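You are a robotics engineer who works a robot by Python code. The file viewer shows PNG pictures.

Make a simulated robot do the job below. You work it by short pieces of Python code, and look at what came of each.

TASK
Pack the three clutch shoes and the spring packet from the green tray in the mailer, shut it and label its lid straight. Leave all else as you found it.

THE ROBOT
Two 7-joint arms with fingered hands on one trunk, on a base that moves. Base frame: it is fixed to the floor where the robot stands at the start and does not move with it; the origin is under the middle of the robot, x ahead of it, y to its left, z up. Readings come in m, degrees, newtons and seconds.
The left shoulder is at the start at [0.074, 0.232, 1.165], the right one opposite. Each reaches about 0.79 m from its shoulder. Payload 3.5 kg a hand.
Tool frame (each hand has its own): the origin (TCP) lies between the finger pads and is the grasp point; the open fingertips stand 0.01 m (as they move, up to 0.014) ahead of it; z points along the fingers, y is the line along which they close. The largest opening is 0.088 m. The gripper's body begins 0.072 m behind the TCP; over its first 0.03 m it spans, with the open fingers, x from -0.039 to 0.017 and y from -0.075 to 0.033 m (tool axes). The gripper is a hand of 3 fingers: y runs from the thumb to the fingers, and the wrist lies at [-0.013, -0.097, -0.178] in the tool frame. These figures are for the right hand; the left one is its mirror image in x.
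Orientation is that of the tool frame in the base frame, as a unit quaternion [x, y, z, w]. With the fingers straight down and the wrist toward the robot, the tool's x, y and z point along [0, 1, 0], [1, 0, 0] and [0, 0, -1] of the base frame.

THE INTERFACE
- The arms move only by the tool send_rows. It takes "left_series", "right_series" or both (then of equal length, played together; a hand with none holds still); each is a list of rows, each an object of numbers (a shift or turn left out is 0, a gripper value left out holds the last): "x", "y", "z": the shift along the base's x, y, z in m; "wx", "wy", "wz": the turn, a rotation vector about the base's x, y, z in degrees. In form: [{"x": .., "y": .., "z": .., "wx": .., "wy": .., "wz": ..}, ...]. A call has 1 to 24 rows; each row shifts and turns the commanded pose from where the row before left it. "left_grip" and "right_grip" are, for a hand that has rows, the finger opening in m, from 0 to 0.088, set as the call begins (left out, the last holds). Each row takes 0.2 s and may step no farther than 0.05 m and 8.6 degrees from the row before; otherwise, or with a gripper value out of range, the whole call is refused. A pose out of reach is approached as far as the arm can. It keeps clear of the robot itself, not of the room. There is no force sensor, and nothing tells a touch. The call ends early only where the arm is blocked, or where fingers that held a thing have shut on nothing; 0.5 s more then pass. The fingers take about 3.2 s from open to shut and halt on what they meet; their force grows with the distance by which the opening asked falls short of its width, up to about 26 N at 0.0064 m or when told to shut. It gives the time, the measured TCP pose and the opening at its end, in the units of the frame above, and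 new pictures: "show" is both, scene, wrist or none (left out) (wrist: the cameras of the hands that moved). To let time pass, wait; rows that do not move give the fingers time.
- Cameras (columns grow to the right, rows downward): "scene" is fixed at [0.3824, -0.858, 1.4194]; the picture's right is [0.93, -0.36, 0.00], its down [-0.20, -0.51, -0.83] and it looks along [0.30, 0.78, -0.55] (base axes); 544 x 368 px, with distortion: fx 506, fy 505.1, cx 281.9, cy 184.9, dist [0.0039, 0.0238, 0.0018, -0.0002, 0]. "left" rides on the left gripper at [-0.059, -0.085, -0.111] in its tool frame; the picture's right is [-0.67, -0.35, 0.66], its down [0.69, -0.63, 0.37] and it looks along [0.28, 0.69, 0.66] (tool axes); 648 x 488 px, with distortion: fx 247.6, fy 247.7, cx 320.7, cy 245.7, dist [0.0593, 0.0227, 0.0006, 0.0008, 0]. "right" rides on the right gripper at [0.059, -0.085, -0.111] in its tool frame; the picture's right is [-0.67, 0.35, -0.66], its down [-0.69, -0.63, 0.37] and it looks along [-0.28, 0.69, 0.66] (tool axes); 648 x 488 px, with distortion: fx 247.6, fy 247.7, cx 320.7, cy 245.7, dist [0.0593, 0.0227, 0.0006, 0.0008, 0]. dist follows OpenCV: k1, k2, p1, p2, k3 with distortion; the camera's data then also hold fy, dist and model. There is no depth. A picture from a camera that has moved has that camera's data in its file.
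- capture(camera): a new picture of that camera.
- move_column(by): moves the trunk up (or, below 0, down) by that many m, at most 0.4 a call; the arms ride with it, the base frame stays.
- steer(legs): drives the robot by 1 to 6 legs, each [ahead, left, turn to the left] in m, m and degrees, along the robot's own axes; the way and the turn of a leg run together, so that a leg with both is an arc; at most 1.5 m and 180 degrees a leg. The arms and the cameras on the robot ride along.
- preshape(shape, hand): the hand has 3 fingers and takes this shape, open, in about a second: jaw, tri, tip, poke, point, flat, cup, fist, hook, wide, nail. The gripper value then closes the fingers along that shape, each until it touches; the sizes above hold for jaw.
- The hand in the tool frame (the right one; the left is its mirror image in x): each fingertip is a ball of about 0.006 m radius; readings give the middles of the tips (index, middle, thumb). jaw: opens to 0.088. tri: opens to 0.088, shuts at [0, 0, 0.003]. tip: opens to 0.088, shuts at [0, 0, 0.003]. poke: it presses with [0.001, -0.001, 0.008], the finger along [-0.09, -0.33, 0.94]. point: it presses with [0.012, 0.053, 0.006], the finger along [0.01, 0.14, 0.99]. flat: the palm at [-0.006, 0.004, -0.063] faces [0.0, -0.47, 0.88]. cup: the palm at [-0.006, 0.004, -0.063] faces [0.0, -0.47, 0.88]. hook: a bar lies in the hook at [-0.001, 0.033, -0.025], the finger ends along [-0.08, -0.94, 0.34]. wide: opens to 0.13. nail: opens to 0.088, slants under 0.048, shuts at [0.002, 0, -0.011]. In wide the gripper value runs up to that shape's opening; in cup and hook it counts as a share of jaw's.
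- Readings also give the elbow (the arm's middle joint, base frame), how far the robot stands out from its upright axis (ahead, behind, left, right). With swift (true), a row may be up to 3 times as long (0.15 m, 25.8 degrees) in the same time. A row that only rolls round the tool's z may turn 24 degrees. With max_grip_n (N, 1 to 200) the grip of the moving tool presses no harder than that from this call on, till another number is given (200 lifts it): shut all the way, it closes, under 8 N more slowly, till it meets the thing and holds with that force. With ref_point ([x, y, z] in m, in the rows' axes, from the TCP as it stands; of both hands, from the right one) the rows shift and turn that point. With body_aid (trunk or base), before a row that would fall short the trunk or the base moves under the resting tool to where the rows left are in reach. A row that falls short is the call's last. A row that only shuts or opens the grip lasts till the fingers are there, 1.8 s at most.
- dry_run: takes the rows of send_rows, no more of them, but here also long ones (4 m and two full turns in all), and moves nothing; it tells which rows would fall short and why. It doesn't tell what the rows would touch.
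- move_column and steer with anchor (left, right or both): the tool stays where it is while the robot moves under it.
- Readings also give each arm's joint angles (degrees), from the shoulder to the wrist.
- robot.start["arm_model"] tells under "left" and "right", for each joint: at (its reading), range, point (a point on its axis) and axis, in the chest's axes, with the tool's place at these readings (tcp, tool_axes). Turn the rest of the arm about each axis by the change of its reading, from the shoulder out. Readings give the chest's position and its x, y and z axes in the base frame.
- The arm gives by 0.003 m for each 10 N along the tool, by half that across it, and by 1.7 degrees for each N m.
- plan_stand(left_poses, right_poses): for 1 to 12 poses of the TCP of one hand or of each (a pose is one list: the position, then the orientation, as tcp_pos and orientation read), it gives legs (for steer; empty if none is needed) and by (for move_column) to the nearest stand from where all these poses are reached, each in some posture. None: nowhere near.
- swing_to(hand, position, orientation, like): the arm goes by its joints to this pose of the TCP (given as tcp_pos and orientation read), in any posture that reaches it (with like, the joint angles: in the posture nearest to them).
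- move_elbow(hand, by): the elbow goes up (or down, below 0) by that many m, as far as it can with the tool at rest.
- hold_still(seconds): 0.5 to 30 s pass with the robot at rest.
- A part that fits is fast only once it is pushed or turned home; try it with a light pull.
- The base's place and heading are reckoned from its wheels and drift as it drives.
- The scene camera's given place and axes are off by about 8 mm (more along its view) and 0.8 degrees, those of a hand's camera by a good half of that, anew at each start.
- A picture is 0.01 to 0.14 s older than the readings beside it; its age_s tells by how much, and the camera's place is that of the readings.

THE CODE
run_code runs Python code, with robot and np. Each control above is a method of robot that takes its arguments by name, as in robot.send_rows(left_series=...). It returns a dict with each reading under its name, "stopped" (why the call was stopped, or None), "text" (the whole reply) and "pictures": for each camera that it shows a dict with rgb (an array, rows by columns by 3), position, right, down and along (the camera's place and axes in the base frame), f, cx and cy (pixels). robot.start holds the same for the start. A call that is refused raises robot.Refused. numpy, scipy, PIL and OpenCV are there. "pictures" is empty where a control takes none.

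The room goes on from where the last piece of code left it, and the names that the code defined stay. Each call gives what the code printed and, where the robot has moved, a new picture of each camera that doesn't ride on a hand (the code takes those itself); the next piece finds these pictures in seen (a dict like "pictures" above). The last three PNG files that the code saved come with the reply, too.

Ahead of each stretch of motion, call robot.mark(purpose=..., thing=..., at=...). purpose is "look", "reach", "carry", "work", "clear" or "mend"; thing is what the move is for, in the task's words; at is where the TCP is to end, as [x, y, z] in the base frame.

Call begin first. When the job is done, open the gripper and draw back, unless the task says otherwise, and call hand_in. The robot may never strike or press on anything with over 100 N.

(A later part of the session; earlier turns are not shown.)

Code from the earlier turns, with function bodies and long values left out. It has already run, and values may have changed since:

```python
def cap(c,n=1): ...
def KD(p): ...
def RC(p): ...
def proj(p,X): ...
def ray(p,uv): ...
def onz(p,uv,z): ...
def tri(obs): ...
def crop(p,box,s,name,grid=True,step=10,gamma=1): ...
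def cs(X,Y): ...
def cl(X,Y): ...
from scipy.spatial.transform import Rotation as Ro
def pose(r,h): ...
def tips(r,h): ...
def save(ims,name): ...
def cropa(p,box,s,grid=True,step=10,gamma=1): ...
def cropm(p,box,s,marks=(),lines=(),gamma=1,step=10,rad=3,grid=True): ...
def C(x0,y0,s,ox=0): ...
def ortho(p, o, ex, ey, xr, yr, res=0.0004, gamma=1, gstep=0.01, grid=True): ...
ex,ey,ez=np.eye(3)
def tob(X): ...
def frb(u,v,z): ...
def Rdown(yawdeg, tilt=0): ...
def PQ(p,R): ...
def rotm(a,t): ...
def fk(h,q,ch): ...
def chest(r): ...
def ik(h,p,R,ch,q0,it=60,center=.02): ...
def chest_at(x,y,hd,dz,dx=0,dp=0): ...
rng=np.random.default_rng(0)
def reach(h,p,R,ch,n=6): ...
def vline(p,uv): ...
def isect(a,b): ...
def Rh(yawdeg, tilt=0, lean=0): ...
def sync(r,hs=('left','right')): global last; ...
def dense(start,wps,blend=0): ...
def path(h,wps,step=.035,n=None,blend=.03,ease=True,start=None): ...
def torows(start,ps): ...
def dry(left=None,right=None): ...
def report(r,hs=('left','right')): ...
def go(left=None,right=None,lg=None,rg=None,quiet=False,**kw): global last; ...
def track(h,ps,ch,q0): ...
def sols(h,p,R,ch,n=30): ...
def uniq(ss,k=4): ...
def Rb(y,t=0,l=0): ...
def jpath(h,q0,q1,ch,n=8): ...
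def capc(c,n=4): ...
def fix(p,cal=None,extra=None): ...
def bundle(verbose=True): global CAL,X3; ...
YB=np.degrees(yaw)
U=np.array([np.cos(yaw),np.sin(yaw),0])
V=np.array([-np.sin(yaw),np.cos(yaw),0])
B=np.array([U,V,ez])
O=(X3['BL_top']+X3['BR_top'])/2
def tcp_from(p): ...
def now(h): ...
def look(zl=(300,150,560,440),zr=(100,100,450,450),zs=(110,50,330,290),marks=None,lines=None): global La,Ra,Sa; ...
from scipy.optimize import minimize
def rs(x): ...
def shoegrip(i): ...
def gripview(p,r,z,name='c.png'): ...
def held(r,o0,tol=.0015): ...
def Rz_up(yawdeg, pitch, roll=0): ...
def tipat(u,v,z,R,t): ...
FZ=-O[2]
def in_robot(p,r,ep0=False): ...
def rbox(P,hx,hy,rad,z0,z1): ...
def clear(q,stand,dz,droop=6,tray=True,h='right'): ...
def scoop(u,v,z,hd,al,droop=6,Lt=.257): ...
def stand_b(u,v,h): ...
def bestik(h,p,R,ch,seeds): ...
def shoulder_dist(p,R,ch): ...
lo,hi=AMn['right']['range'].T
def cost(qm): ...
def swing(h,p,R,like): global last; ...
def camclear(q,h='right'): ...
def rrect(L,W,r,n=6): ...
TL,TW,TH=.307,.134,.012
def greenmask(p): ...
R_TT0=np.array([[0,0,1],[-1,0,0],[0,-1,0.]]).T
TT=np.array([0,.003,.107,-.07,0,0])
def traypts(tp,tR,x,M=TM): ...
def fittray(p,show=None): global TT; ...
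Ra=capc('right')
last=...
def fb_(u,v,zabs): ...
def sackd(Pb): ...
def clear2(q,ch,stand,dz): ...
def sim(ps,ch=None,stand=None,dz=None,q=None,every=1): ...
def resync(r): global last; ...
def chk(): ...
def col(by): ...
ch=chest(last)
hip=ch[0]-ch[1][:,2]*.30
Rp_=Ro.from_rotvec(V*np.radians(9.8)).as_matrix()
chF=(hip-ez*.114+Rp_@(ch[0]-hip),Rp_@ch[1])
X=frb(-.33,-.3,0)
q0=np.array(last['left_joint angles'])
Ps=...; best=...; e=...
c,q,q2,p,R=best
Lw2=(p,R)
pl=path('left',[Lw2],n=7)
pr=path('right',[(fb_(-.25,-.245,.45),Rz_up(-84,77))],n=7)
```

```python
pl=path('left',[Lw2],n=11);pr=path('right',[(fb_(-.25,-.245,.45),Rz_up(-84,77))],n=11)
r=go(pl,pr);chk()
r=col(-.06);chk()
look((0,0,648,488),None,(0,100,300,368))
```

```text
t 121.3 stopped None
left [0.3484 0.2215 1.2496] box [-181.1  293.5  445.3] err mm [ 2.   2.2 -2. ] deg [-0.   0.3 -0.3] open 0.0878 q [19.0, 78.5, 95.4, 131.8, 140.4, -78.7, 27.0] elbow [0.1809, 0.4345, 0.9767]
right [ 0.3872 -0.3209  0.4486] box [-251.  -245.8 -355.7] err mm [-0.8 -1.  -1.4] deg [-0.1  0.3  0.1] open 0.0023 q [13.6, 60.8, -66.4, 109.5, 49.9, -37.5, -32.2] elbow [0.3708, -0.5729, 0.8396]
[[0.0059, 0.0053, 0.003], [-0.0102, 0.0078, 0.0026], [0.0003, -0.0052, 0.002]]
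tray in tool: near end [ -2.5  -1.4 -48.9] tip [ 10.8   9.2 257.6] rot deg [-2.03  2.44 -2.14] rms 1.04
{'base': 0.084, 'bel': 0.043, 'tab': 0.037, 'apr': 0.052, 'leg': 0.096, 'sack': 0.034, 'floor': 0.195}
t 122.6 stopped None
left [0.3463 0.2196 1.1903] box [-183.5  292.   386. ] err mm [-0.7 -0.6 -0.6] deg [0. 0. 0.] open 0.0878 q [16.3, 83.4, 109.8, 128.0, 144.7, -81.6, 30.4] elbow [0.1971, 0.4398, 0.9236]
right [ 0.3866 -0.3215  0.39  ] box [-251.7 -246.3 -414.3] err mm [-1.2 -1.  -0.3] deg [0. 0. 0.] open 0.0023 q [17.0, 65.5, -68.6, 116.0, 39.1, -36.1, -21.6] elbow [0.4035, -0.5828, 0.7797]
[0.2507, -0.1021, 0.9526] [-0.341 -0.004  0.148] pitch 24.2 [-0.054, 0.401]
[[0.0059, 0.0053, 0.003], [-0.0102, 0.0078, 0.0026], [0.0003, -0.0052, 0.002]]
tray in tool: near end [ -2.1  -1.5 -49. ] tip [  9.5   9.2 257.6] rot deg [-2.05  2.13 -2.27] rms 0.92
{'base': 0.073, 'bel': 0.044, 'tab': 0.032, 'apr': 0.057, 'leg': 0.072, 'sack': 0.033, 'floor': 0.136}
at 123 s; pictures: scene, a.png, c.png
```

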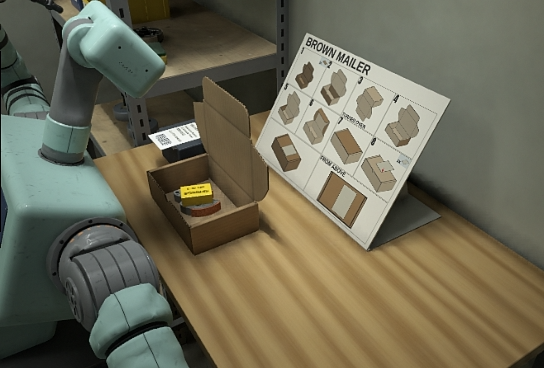

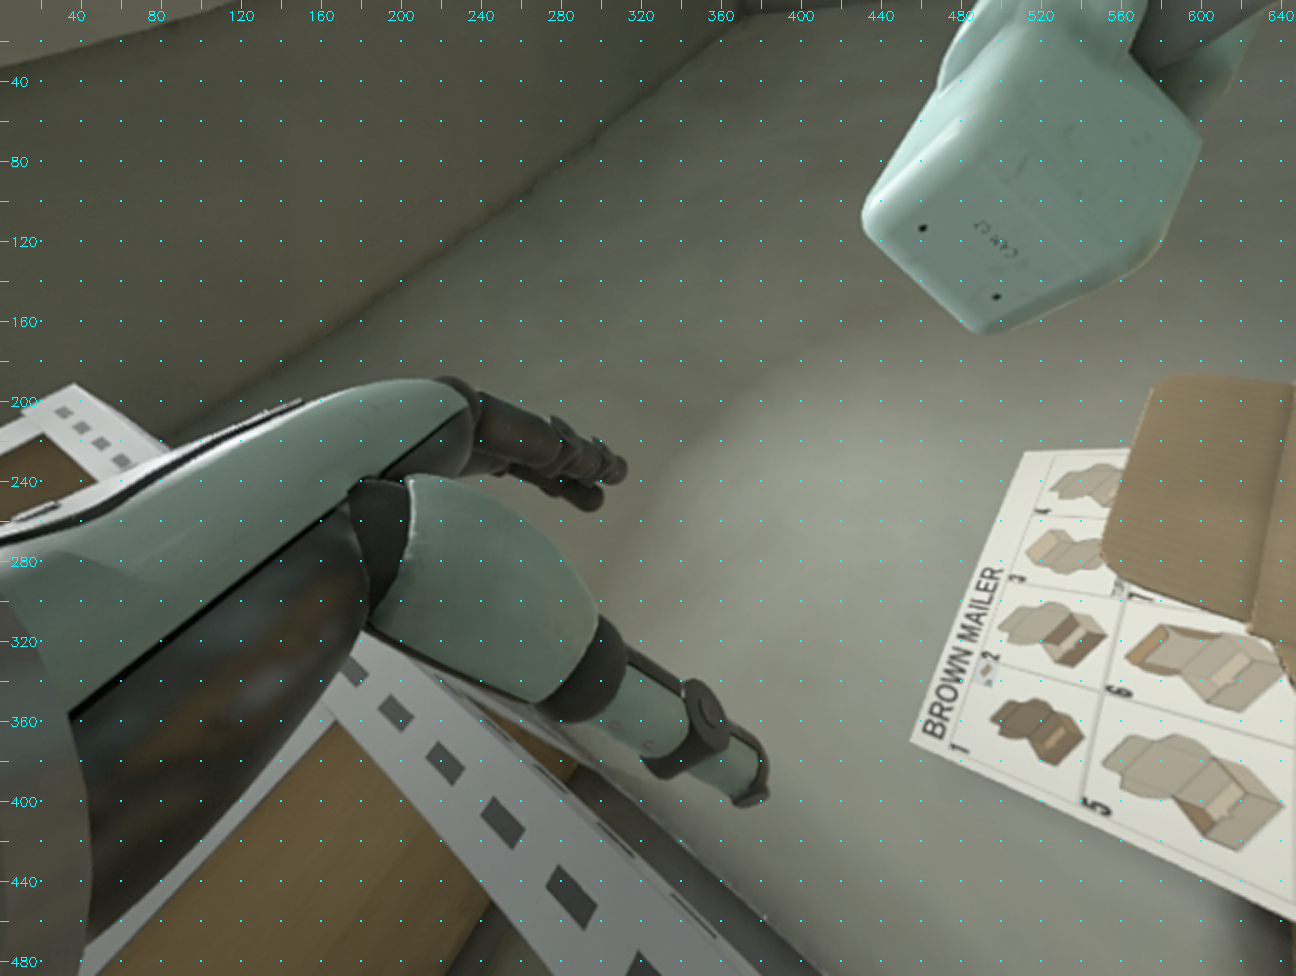

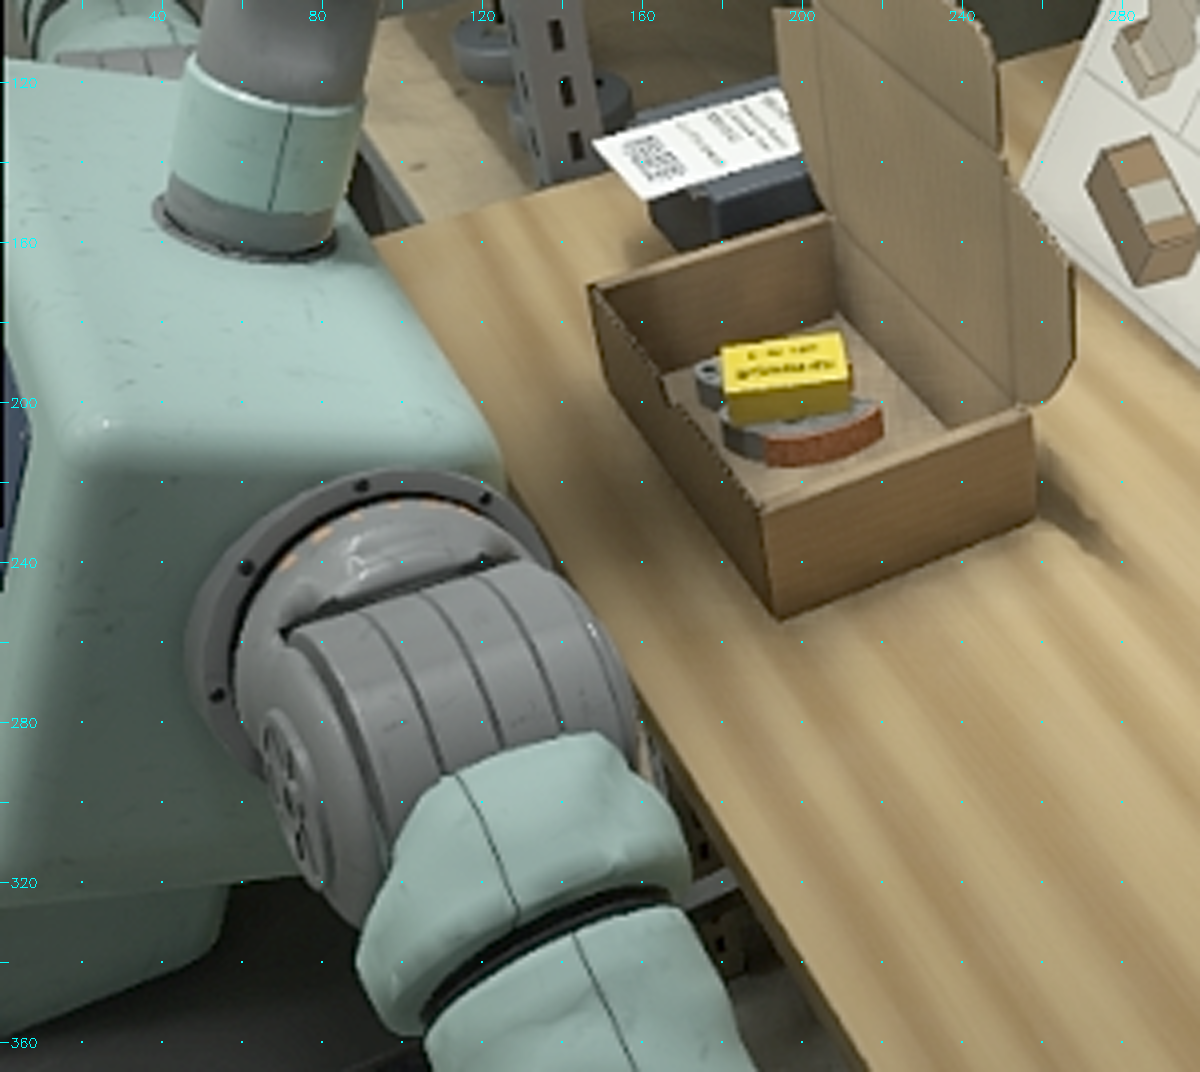

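```python
r=robot.steer(legs=[[-.07,0,0]],anchor='right');resync(r);report(r);print(r['robot x, y, heading']);chk()
assert not r['stopped']
r=col(-.053);chk()
look(None,(0,100,400,488),(0,0,400,368))
ch=chest(last);print('shoulder',tob(fk('right',last['right_joint angles'],ch)[2][1])-[0,0,FZ])
best=min((minimize(lambda q:fk('right',q,ch)[0][2]*100,rng.uniform(lo,hi)*.3,bounds=list(zip(lo,hi))) for i in range(5)),key=lambda s:s.fun);print('lowest tcp',best.fun/100,best.x.round())
```

```text
t 124.8 stopped None
left [0.2756 0.2065 1.1898] box [-255.4  293.3  385.5] err mm [-1.7 -0.4  0.6] deg [0. 0. 0.] open 0.0878 q [16.4, 83.3, 109.6, 128.1, 144.6, -81.4, 30.4] elbow [0.1258, 0.4254, 0.9238]
right [ 0.3845 -0.32    0.3884] box [-253.4 -244.4 -415.9] err mm [-1.1 -0.7  0.4] deg [0. 0. 0.] open 0.0037 q [30.1, 65.6, -72.2, 111.5, 53.9, -36.2, -27.2] elbow [0.3819, -0.5772, 0.779]
[0.0872, -0.1358, 11.3]
[[0.0048, 0.0067, 0.0027], [-0.0106, 0.007, 0.0024], [0.0003, -0.0052, 0.002]]
tray in tool: near end [ -2.7  -1.9 -49.6] tip [  9.7  10.4 256.9] rot deg [-2.29  2.32  0.18] rms 1.17
{'base': 0.075, 'bel': 0.08, 'tab': 0.046, 'apr': 0.065, 'leg': 0.086, 'sack': 0.036, 'floor': 0.137}
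t 126.0 stopped None
left [0.2741 0.2057 1.1377] box [-257.   292.8  333.4] err mm [-1.5  0.   0.6] deg [0. 0. 0.] open 0.0878 q [17.7, 89.8, 121.5, 123.2, 147.9, -88.8, 37.5] elbow [0.1528, 0.4347, 0.8798]
right [ 0.3858 -0.3192  0.3361] box [-252.  -243.9 -468.2] err mm [-1.3 -0.9  0.1] deg [0. 0. 0.] open 0.0035 q [30.7, 70.0, -69.9, 118.4, 45.2, -36.7, -19.6] elbow [0.3999, -0.5852, 0.7204]
[0.2111, -0.11, 0.8841] [-0.382 -0.004  0.08 ] pitch 30.9 [0.0, 0.454]
[[0.004, 0.0067, 0.0034], [-0.0106, 0.007, 0.0024], [0.0003, -0.0052, 0.002]]
tray in tool: near end [ -2.4  -2.  -49.9] tip [  8.6  10.3 256.6] rot deg [-2.29  2.07  0.11] rms 1.07
{'base': 0.066, 'bel': 0.081, 'tab': 0.051, 'apr': 0.072, 'leg': 0.071, 'sack': 0.034, 'floor': 0.084}
shoulder [-0.33911827 -0.24229679  0.86326194]
lowest tcp 0.07053061904462588 [ 32.   8. -92.  11. -47.   5.   3.]
at 126 s; pictures: scene, b.png, c.png
```

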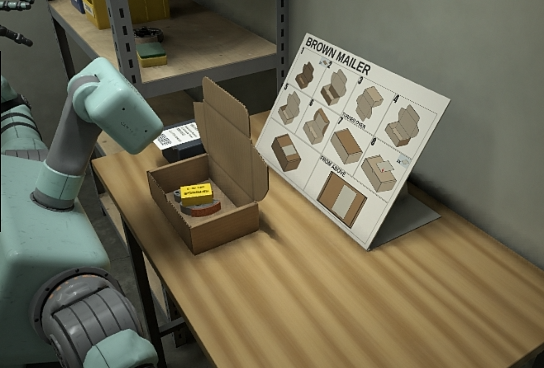

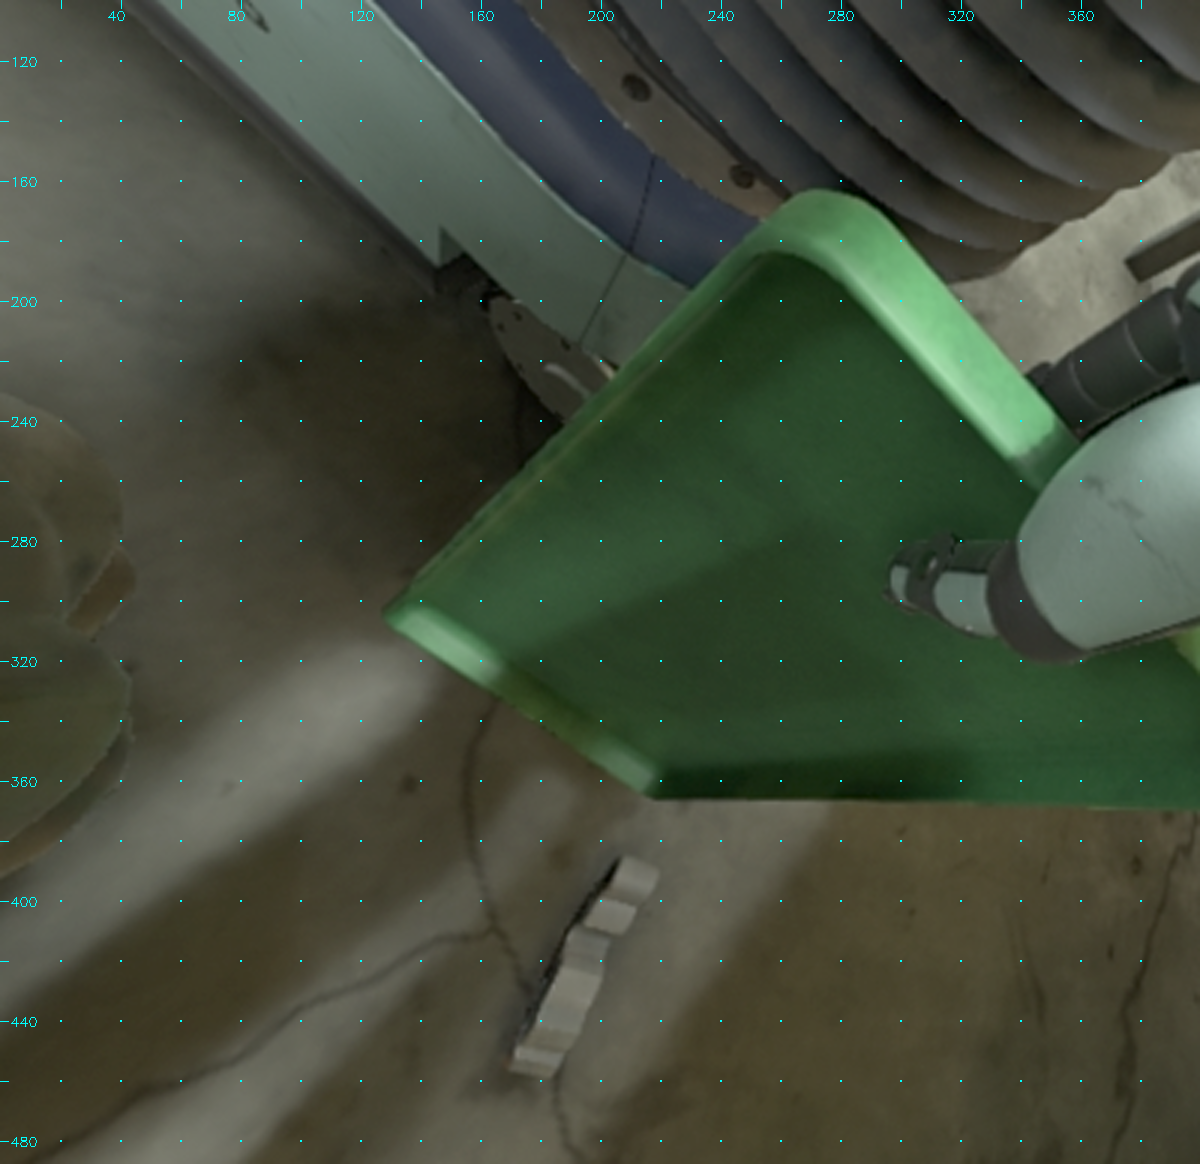

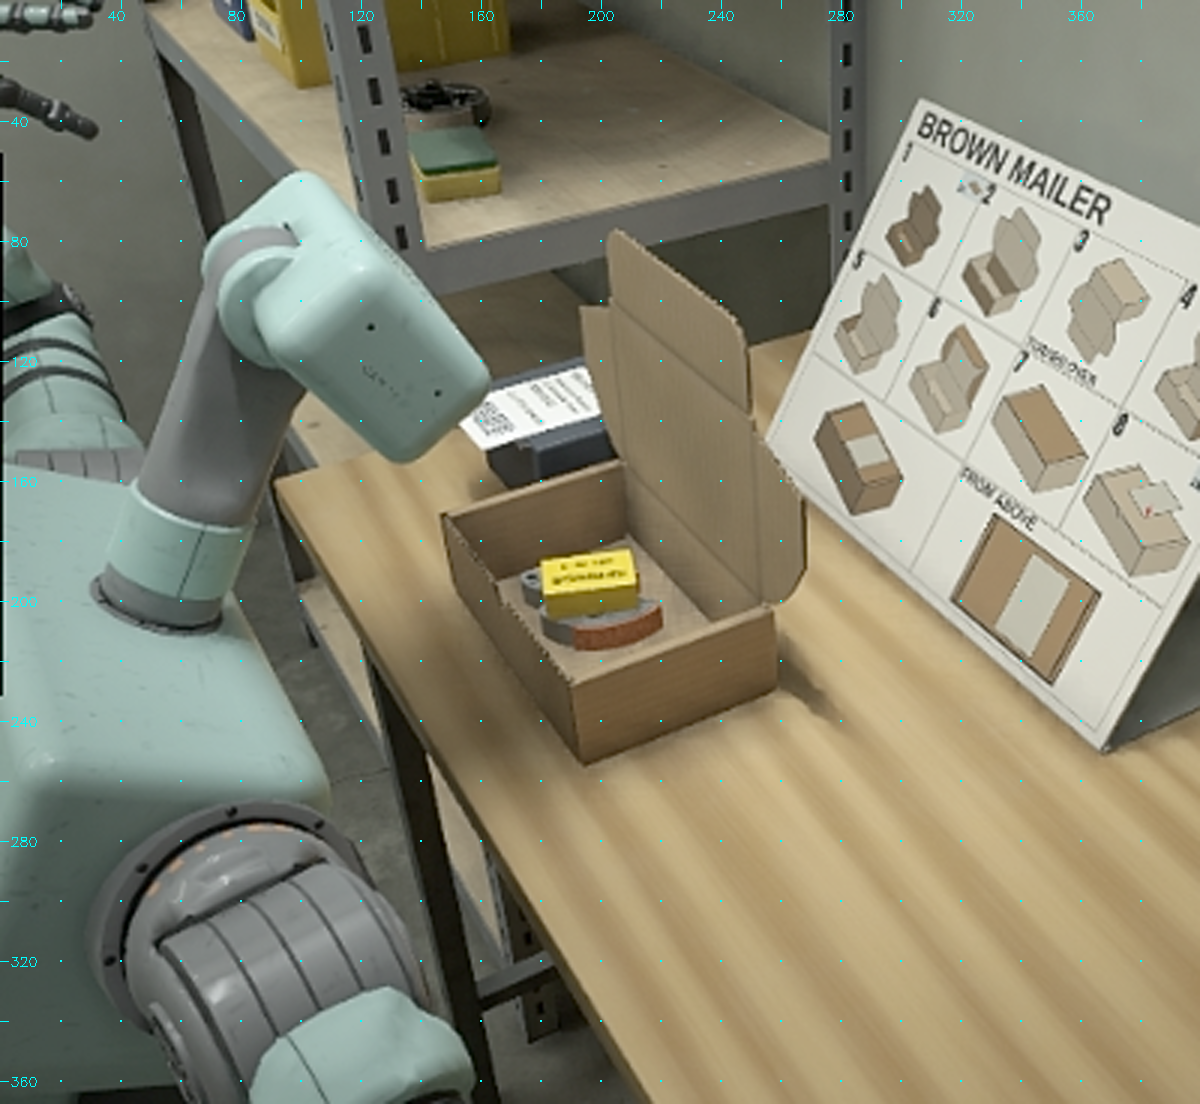

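```python
def traypose(u,v,z,hd,al,roll=0,tt=None):
    tt=TT if tt is None else tt
    Rw=Ro.from_euler('z',hd+YB,degrees=True).as_matrix()@Ro.from_euler('y',al,degrees=True).as_matrix()@Ro.from_euler('x',roll,degrees=True).as_matrix()
    Rm_=Ro.from_rotvec(tt[3:]).as_matrix()@R_TT0;R=Rw@Rm_.T
    return fb_(u,v,z)-R@(tt[:3]+Rm_[:,0]*(TL/2-.002)),R
def traystate(p):
    tp,tR=tcp_from(p);tp=(tp+np.array(last['right_tcp_pos']))/2
    P=traypts(tp,tR,TT,np.array([[TL/2-.002,TW/2,0],[TL/2-.002,-TW/2,0],[-TL/2,0,0]]));Pb=(P-O)@B.T;Pb[:,2]=P[:,2]
    c=(Pb[0]+Pb[1])/2;e=Pb[0]-Pb[1];d=c-Pb[2]
    print('tip',(c*1000).round(1),'corner z',(Pb[:2,2]*1000).round(1),'heading',round(np.degrees(np.arctan2(e[1],e[0]))-90,1),'slant',round(np.degrees(np.arcsin(-d[2]/np.linalg.norm(d))),1))
def floorview(name='a.png',vr=(.22,.58),zs_=(.028,0.)):
    global Ra
    Ra=capc('right',8);fittray(Ra);traystate(Ra)
    ims=[ortho(fix(Ra),O+ez*(FZ+z),-V,U,vr,(-.24,-.06),.0003,gamma=.5) for z in zs_]
    save(np.vstack(ims),name)
floorview()
pr=path('right',[traypose(-.165,-.262,.04,-76,66),traypose(-.165,-.27,.012,-76,58)],step=.025,blend=.02)
sim(pr,every=2);dry(right=pr)
```

```text
tray in tool: near end [ -2.4  -2.  -50. ] tip [  8.7  10.3 256.6] rot deg [-2.31  2.07  0.03] rms 1.06
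tip [-254.8 -290.1   85.5] corner z [82.9 88. ] heading -84.4 slant 79.4
0 [-0.24 -0.23  0.33] [ 33.  66. -70. 116.  46. -41. -19.] 0.0 {'base': 0.061, 'bel': 0.08, 'tab': 0.051, 'apr': 0.071, 'leg': 0.07, 'sack': 0.048, 'floor': 0.075}
2 [-0.22 -0.2   0.3 ] [ 37.  56. -70. 110.  45. -53. -15.] 0.0 {'base': 0.048, 'bel': 0.07, 'tab': 0.052, 'apr': 0.072, 'leg': 0.073, 'sack': 0.059, 'floor': 0.057}
4 [-0.2  -0.17  0.28] [ 41.  45. -72. 101.  45. -62. -14.] 0.0 {'base': 0.04, 'bel': 0.068, 'tab': 0.049, 'apr': 0.069, 'leg': 0.091, 'sack': 0.066, 'floor': 0.04}
6 [-0.2  -0.14  0.24] [ 41.  33. -73.  89.  39. -68. -10.] 0.0 {'base': 0.02, 'bel': 0.055, 'tab': 0.055, 'apr': 0.077, 'leg': 0.138, 'sack': 0.064, 'floor': 0.016}
7 [-0.2  -0.14  0.23] [ 41.  31. -73.  85.  38. -69. -10.] 0.0 {'base': 0.011, 'bel': 0.052, 'tab': 0.056, 'apr': 0.08, 'leg': 0.15, 'sack': 0.066, 'floor': 0.01}
every row is in reach
right fingertips at the last pose, as now bent (base frame): [[0.41, -0.206, 0.221], [0.422, -0.199, 0.223], [0.416, -0.213, 0.229]]
at 126 s; pictures: scene, a.png
```

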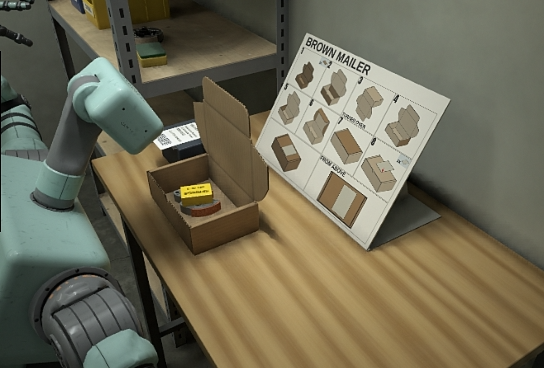

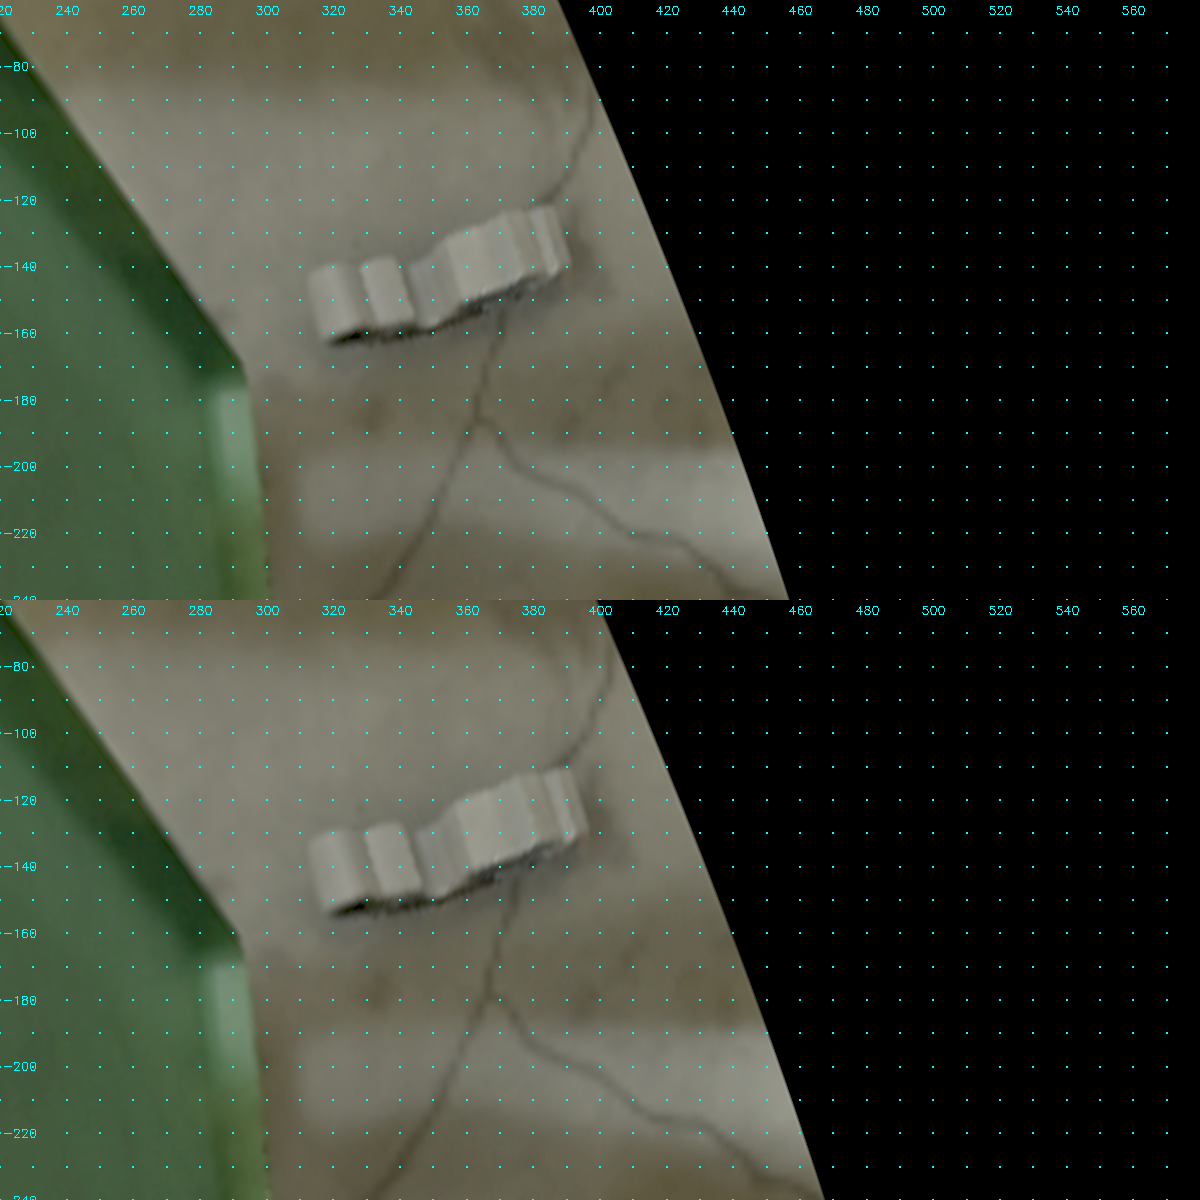

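```python
import inspect, time
floorview('a.png')
Sa=capc('scene')
save(cropm(Ra,(0,0,648,488),2,(),(),gamma=.7,step=50),'b.png')
save(cropm(Sa,(0,0,544,368),2,(),(),gamma=.7,step=50),'c.png')
print(last['text'])
print(TL,TW,TH,TT)
```

```text
tray in tool: near end [ -2.4  -2.1 -50. ] tip [  8.6  10.3 256.6] rot deg [-2.31  2.05  0.06] rms 1.08
tip [-254.7 -290.1   85.5] corner z [83.  87.9] heading -84.4 slant 79.4
clock: 126.0
left_tcp_pos: [0.2741, 0.2057, 1.1377]
left_orientation: [0.744, 0.356, 0.443, 0.351]
left_opening: 0.0878
left_shape: jaw
left_fingertips: [[-0.0049, 0.0496, 0.0022], [0.0094, 0.0502, 0.0034], [-0.0005, -0.0498, 0.0005]]
left_joint angles: [17.7, 89.8, 121.5, 123.2, 147.9, -88.8, 37.5]
left_elbow: [0.1528, 0.4347, 0.8798]
right_tcp_pos: [0.3858, -0.3192, 0.3361]
right_orientation: [-0.152, 0.982, -0.109, 0.016]
right_opening: 0.0035
right_shape: jaw
right_fingertips: [[0.004, 0.0067, 0.0034], [-0.0106, 0.007, 0.0024], [0.0003, -0.0052, 0.002]]
right_joint angles: [30.7, 70.0, -69.9, 118.4, 45.2, -36.7, -19.6]
right_elbow: [0.3999, -0.5852, 0.7204]
trunk travel left (down, up): [0.0, 0.454]
robot x, y, heading: [0.0874, -0.1358, 11.3]
stands out: [0.377, 0.262, 0.608, 0.569]
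chest position: [0.2111, -0.11, 0.8841]
chest axes: [[0.8409, 0.1708, -0.5136], [-0.1991, 0.98, -0.0001], [0.5033, 0.1024, 0.858]]
0.307 0.134 0.012 [ 0.00310743  0.00413467  0.10329978 -0.04029529  0.0357084   0.00102747]
at 126 s; pictures: a.png, b.png, c.png
```

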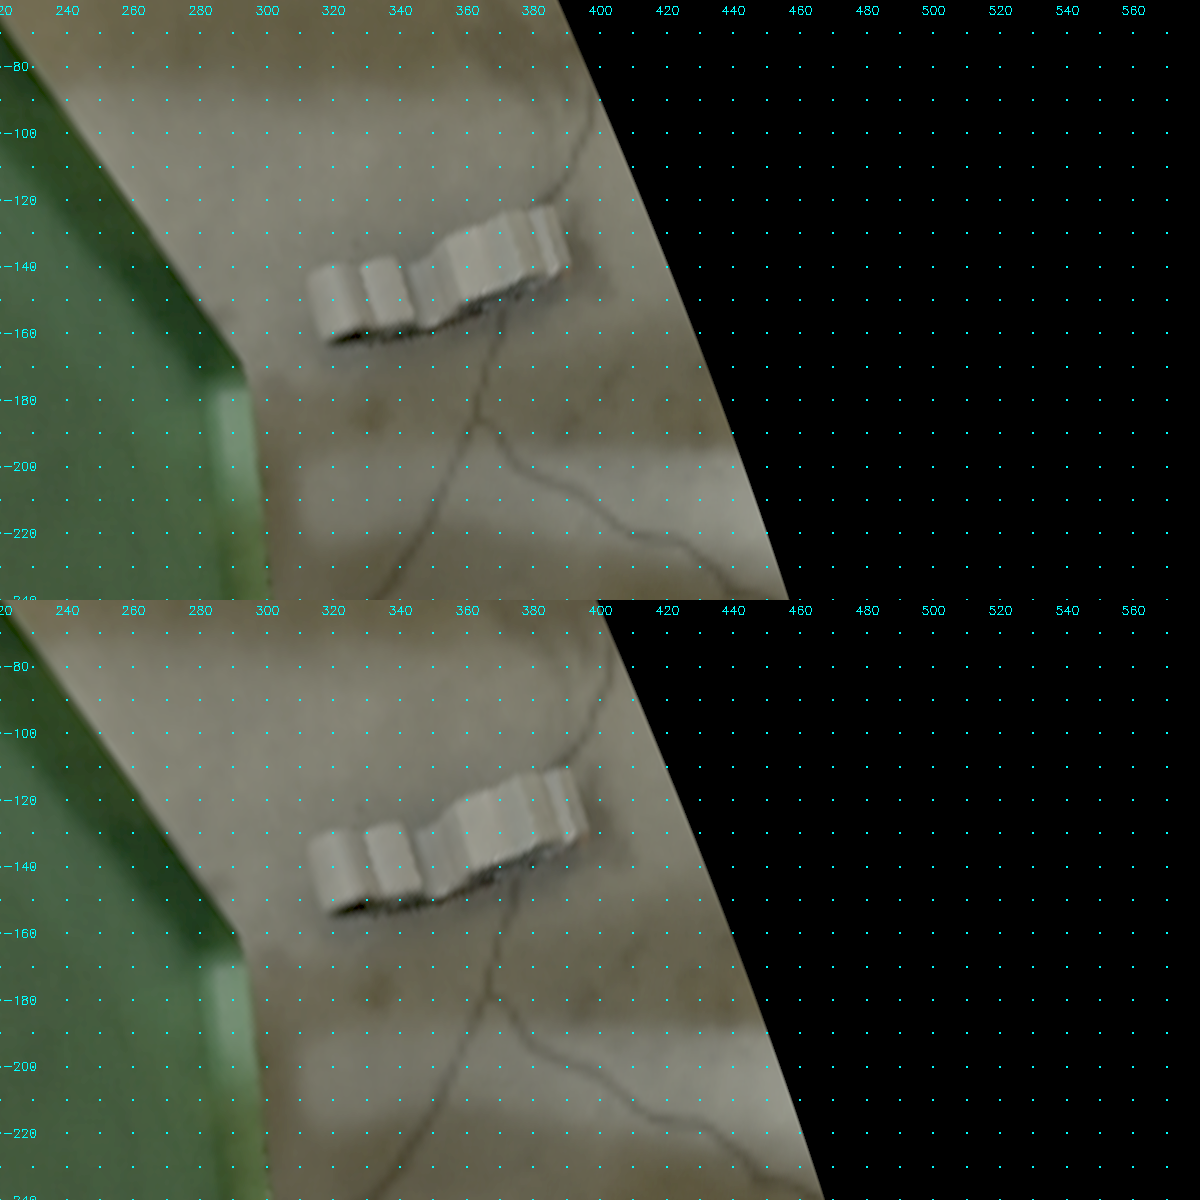

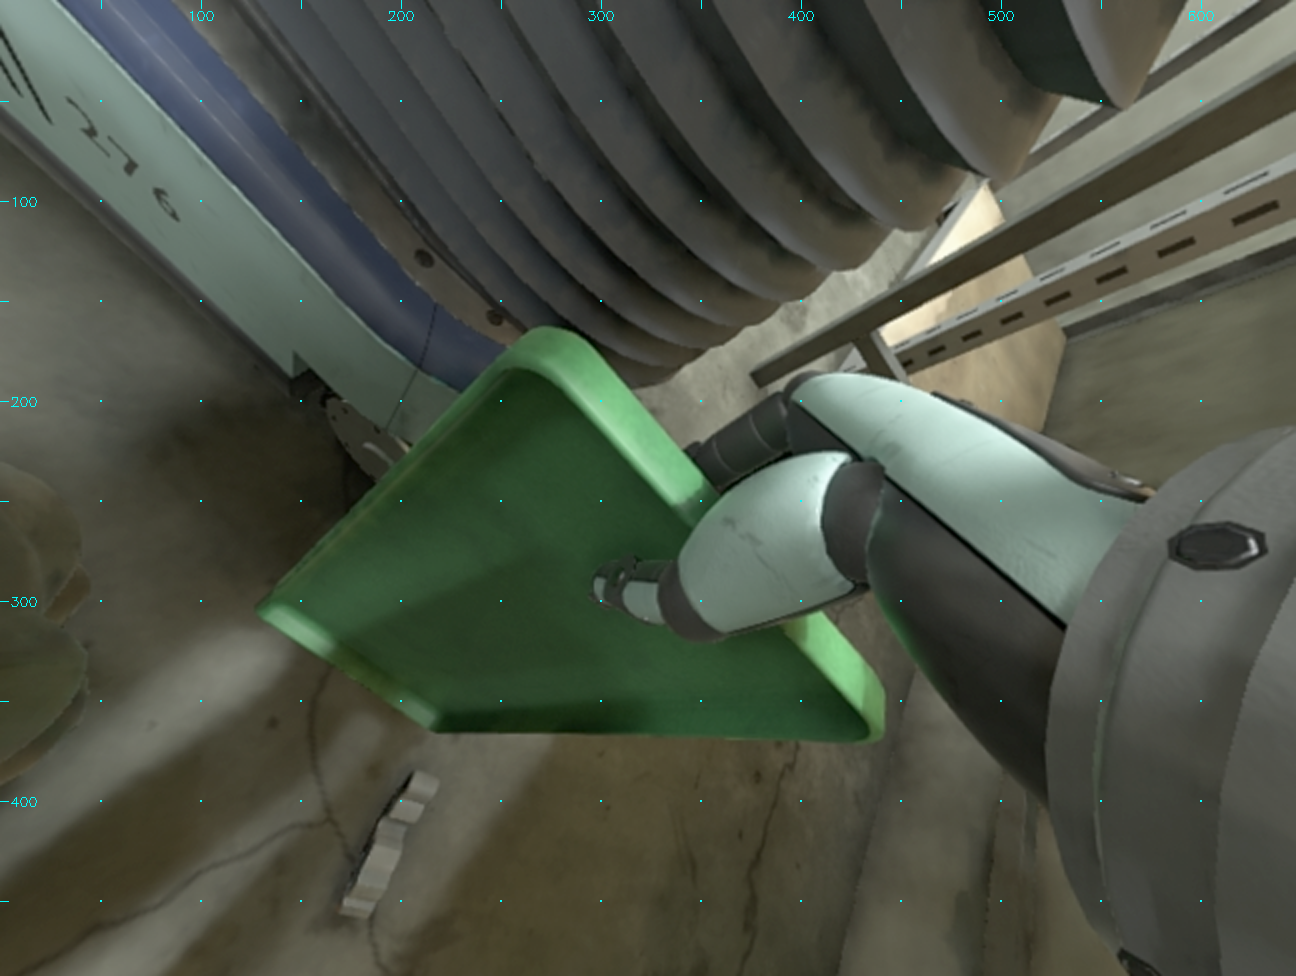

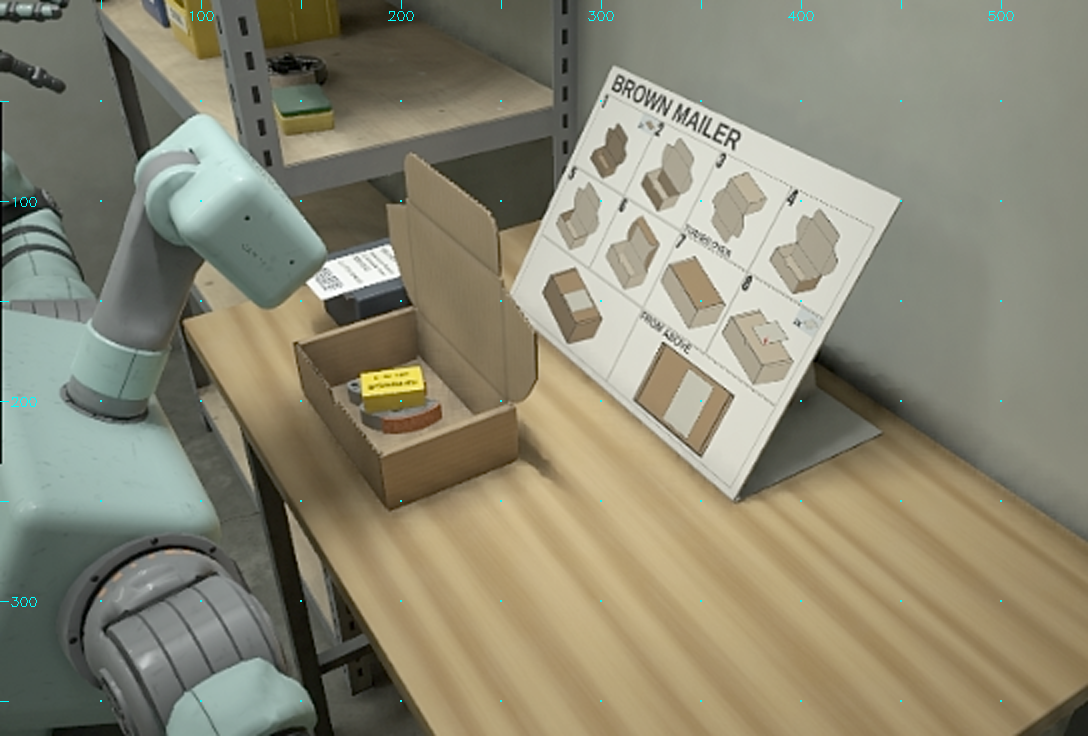

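```python
pr=path('right',[traypose(-.165,-.266,.045,-78,68),traypose(-.160,-.278,.014,-78,62)],step=.03)
q_=sim(pr,every=2)
print(dry(None,pr))
# what the camera would see at the end
def camat(p,R,h='right'):
    f0=fix(Ra);tp,tR=tcp_from(Ra)
    f=dict(f0)
    for k in ('right','down','along'): f[k]=R@tR.T@np.array(f0[k])
    f['position']=p+R@tR.T@(np.array(f0['position'])-tp)
    return f
f=camat(*pr[-1])
print(proj(f,np.array([fb_(-.152,-.313,.028),fb_(-.13,-.39,.028),fb_(-.155,-.522,0),fb_(-.155,-.522,.05)])))
```

```text
0 [-0.24 -0.23  0.33] [ 33.  66. -70. 116.  46. -41. -19.] 0.0 {'base': 0.061, 'bel': 0.081, 'tab': 0.05, 'apr': 0.07, 'leg': 0.069, 'sack': 0.05, 'floor': 0.075}
2 [-0.21 -0.2   0.3 ] [ 38.  56. -70. 110.  47. -53. -16.] 0.0 {'base': 0.052, 'bel': 0.075, 'tab': 0.049, 'apr': 0.068, 'leg': 0.069, 'sack': 0.064, 'floor': 0.057}
4 [-0.19 -0.17  0.27] [ 41.  45. -71. 100.  45. -60. -14.] 0.0 {'base': 0.048, 'bel': 0.076, 'tab': 0.047, 'apr': 0.066, 'leg': 0.089, 'sack': 0.068, 'floor': 0.036}
6 [-0.19 -0.16  0.24] [ 42.  37. -72.  89.  41. -63. -13.] 0.0 {'base': 0.034, 'bel': 0.072, 'tab': 0.052, 'apr': 0.072, 'leg': 0.12, 'sack': 0.066, 'floor': 0.012}
every row is in reach
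right fingertips at the last pose, as now bent (base frame): [[0.427, -0.224, 0.233], [0.439, -0.218, 0.234], [0.433, -0.232, 0.24]]
{'stopped': None, 'text': 'every row is in reach\nright fingertips at the last pose, as now bent (base frame): [[0.427, -0.224, 0.233], [0.439, -0.218, 0.234], [0.433, -0.232, 0.24]]', 'every row is in reach': '', 'right fingertips at the last pose, as now bent (base frame)': [[0.427, -0.224, 0.233], [0.439, -0.218, 0.234], [0.433, -0.232, 0.24]], 'pictures': {}}
[[ 156.28459428  358.44026969]
 [  88.03931054  432.88837968]
 [-158.55807232  567.83608023]
 [-323.62466711  706.75330282]]
at 126 s; pictures: scene
```

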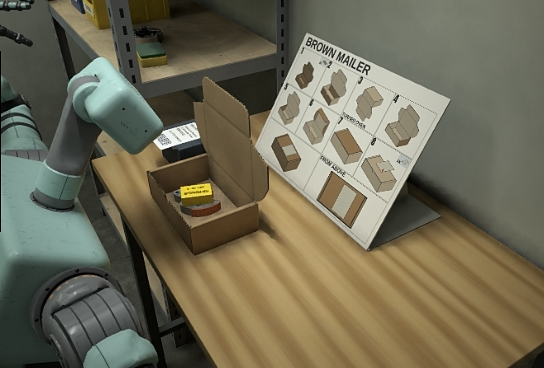

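```python
robot.mark(purpose='mend',thing='fallen clutch shoe',at=[float(x) for x in pr[-1][0]])
r=go(None,pr)
floorview('a.png')
save(cropm(Ra,(0,0,648,488),2,(),(),gamma=.7,step=50),'b.png')
chk()
```

```text
t 127.9 stopped None
right [ 0.4318 -0.2267  0.2393] box [-188.5 -162.4 -565. ] err mm [-2.7 -1.9  0.2] deg [-0.1  0.1 -0. ] open 0.0035 q [42.3, 37.8, -73.4, 90.7, 41.1, -63.2, -10.8] elbow [0.4104, -0.4575, 0.6069]
tray in tool: near end [ -3.4  -2.5 -49.4] tip [ 14.2  15.  256.6] rot deg [-3.25  3.32  0.86] rms 1.1
tip [-168.  -275.9   12.5] corner z [11.5 13.4] heading -79.4 slant 62.9
[[0.0045, 0.0071, 0.0033], [-0.0101, 0.0075, 0.0015], [0.0003, -0.0052, 0.002]]
tray in tool: near end [ -3.4  -2.6 -49.5] tip [ 14.5  15.  256.5] rot deg [-3.25  3.36  0.84] rms 1.07
{'base': 0.031, 'bel': 0.068, 'tab': 0.05, 'apr': 0.069, 'leg': 0.117, 'sack': 0.069, 'floor': 0.013}
at 128 s; pictures: scene, a.png, b.png
```

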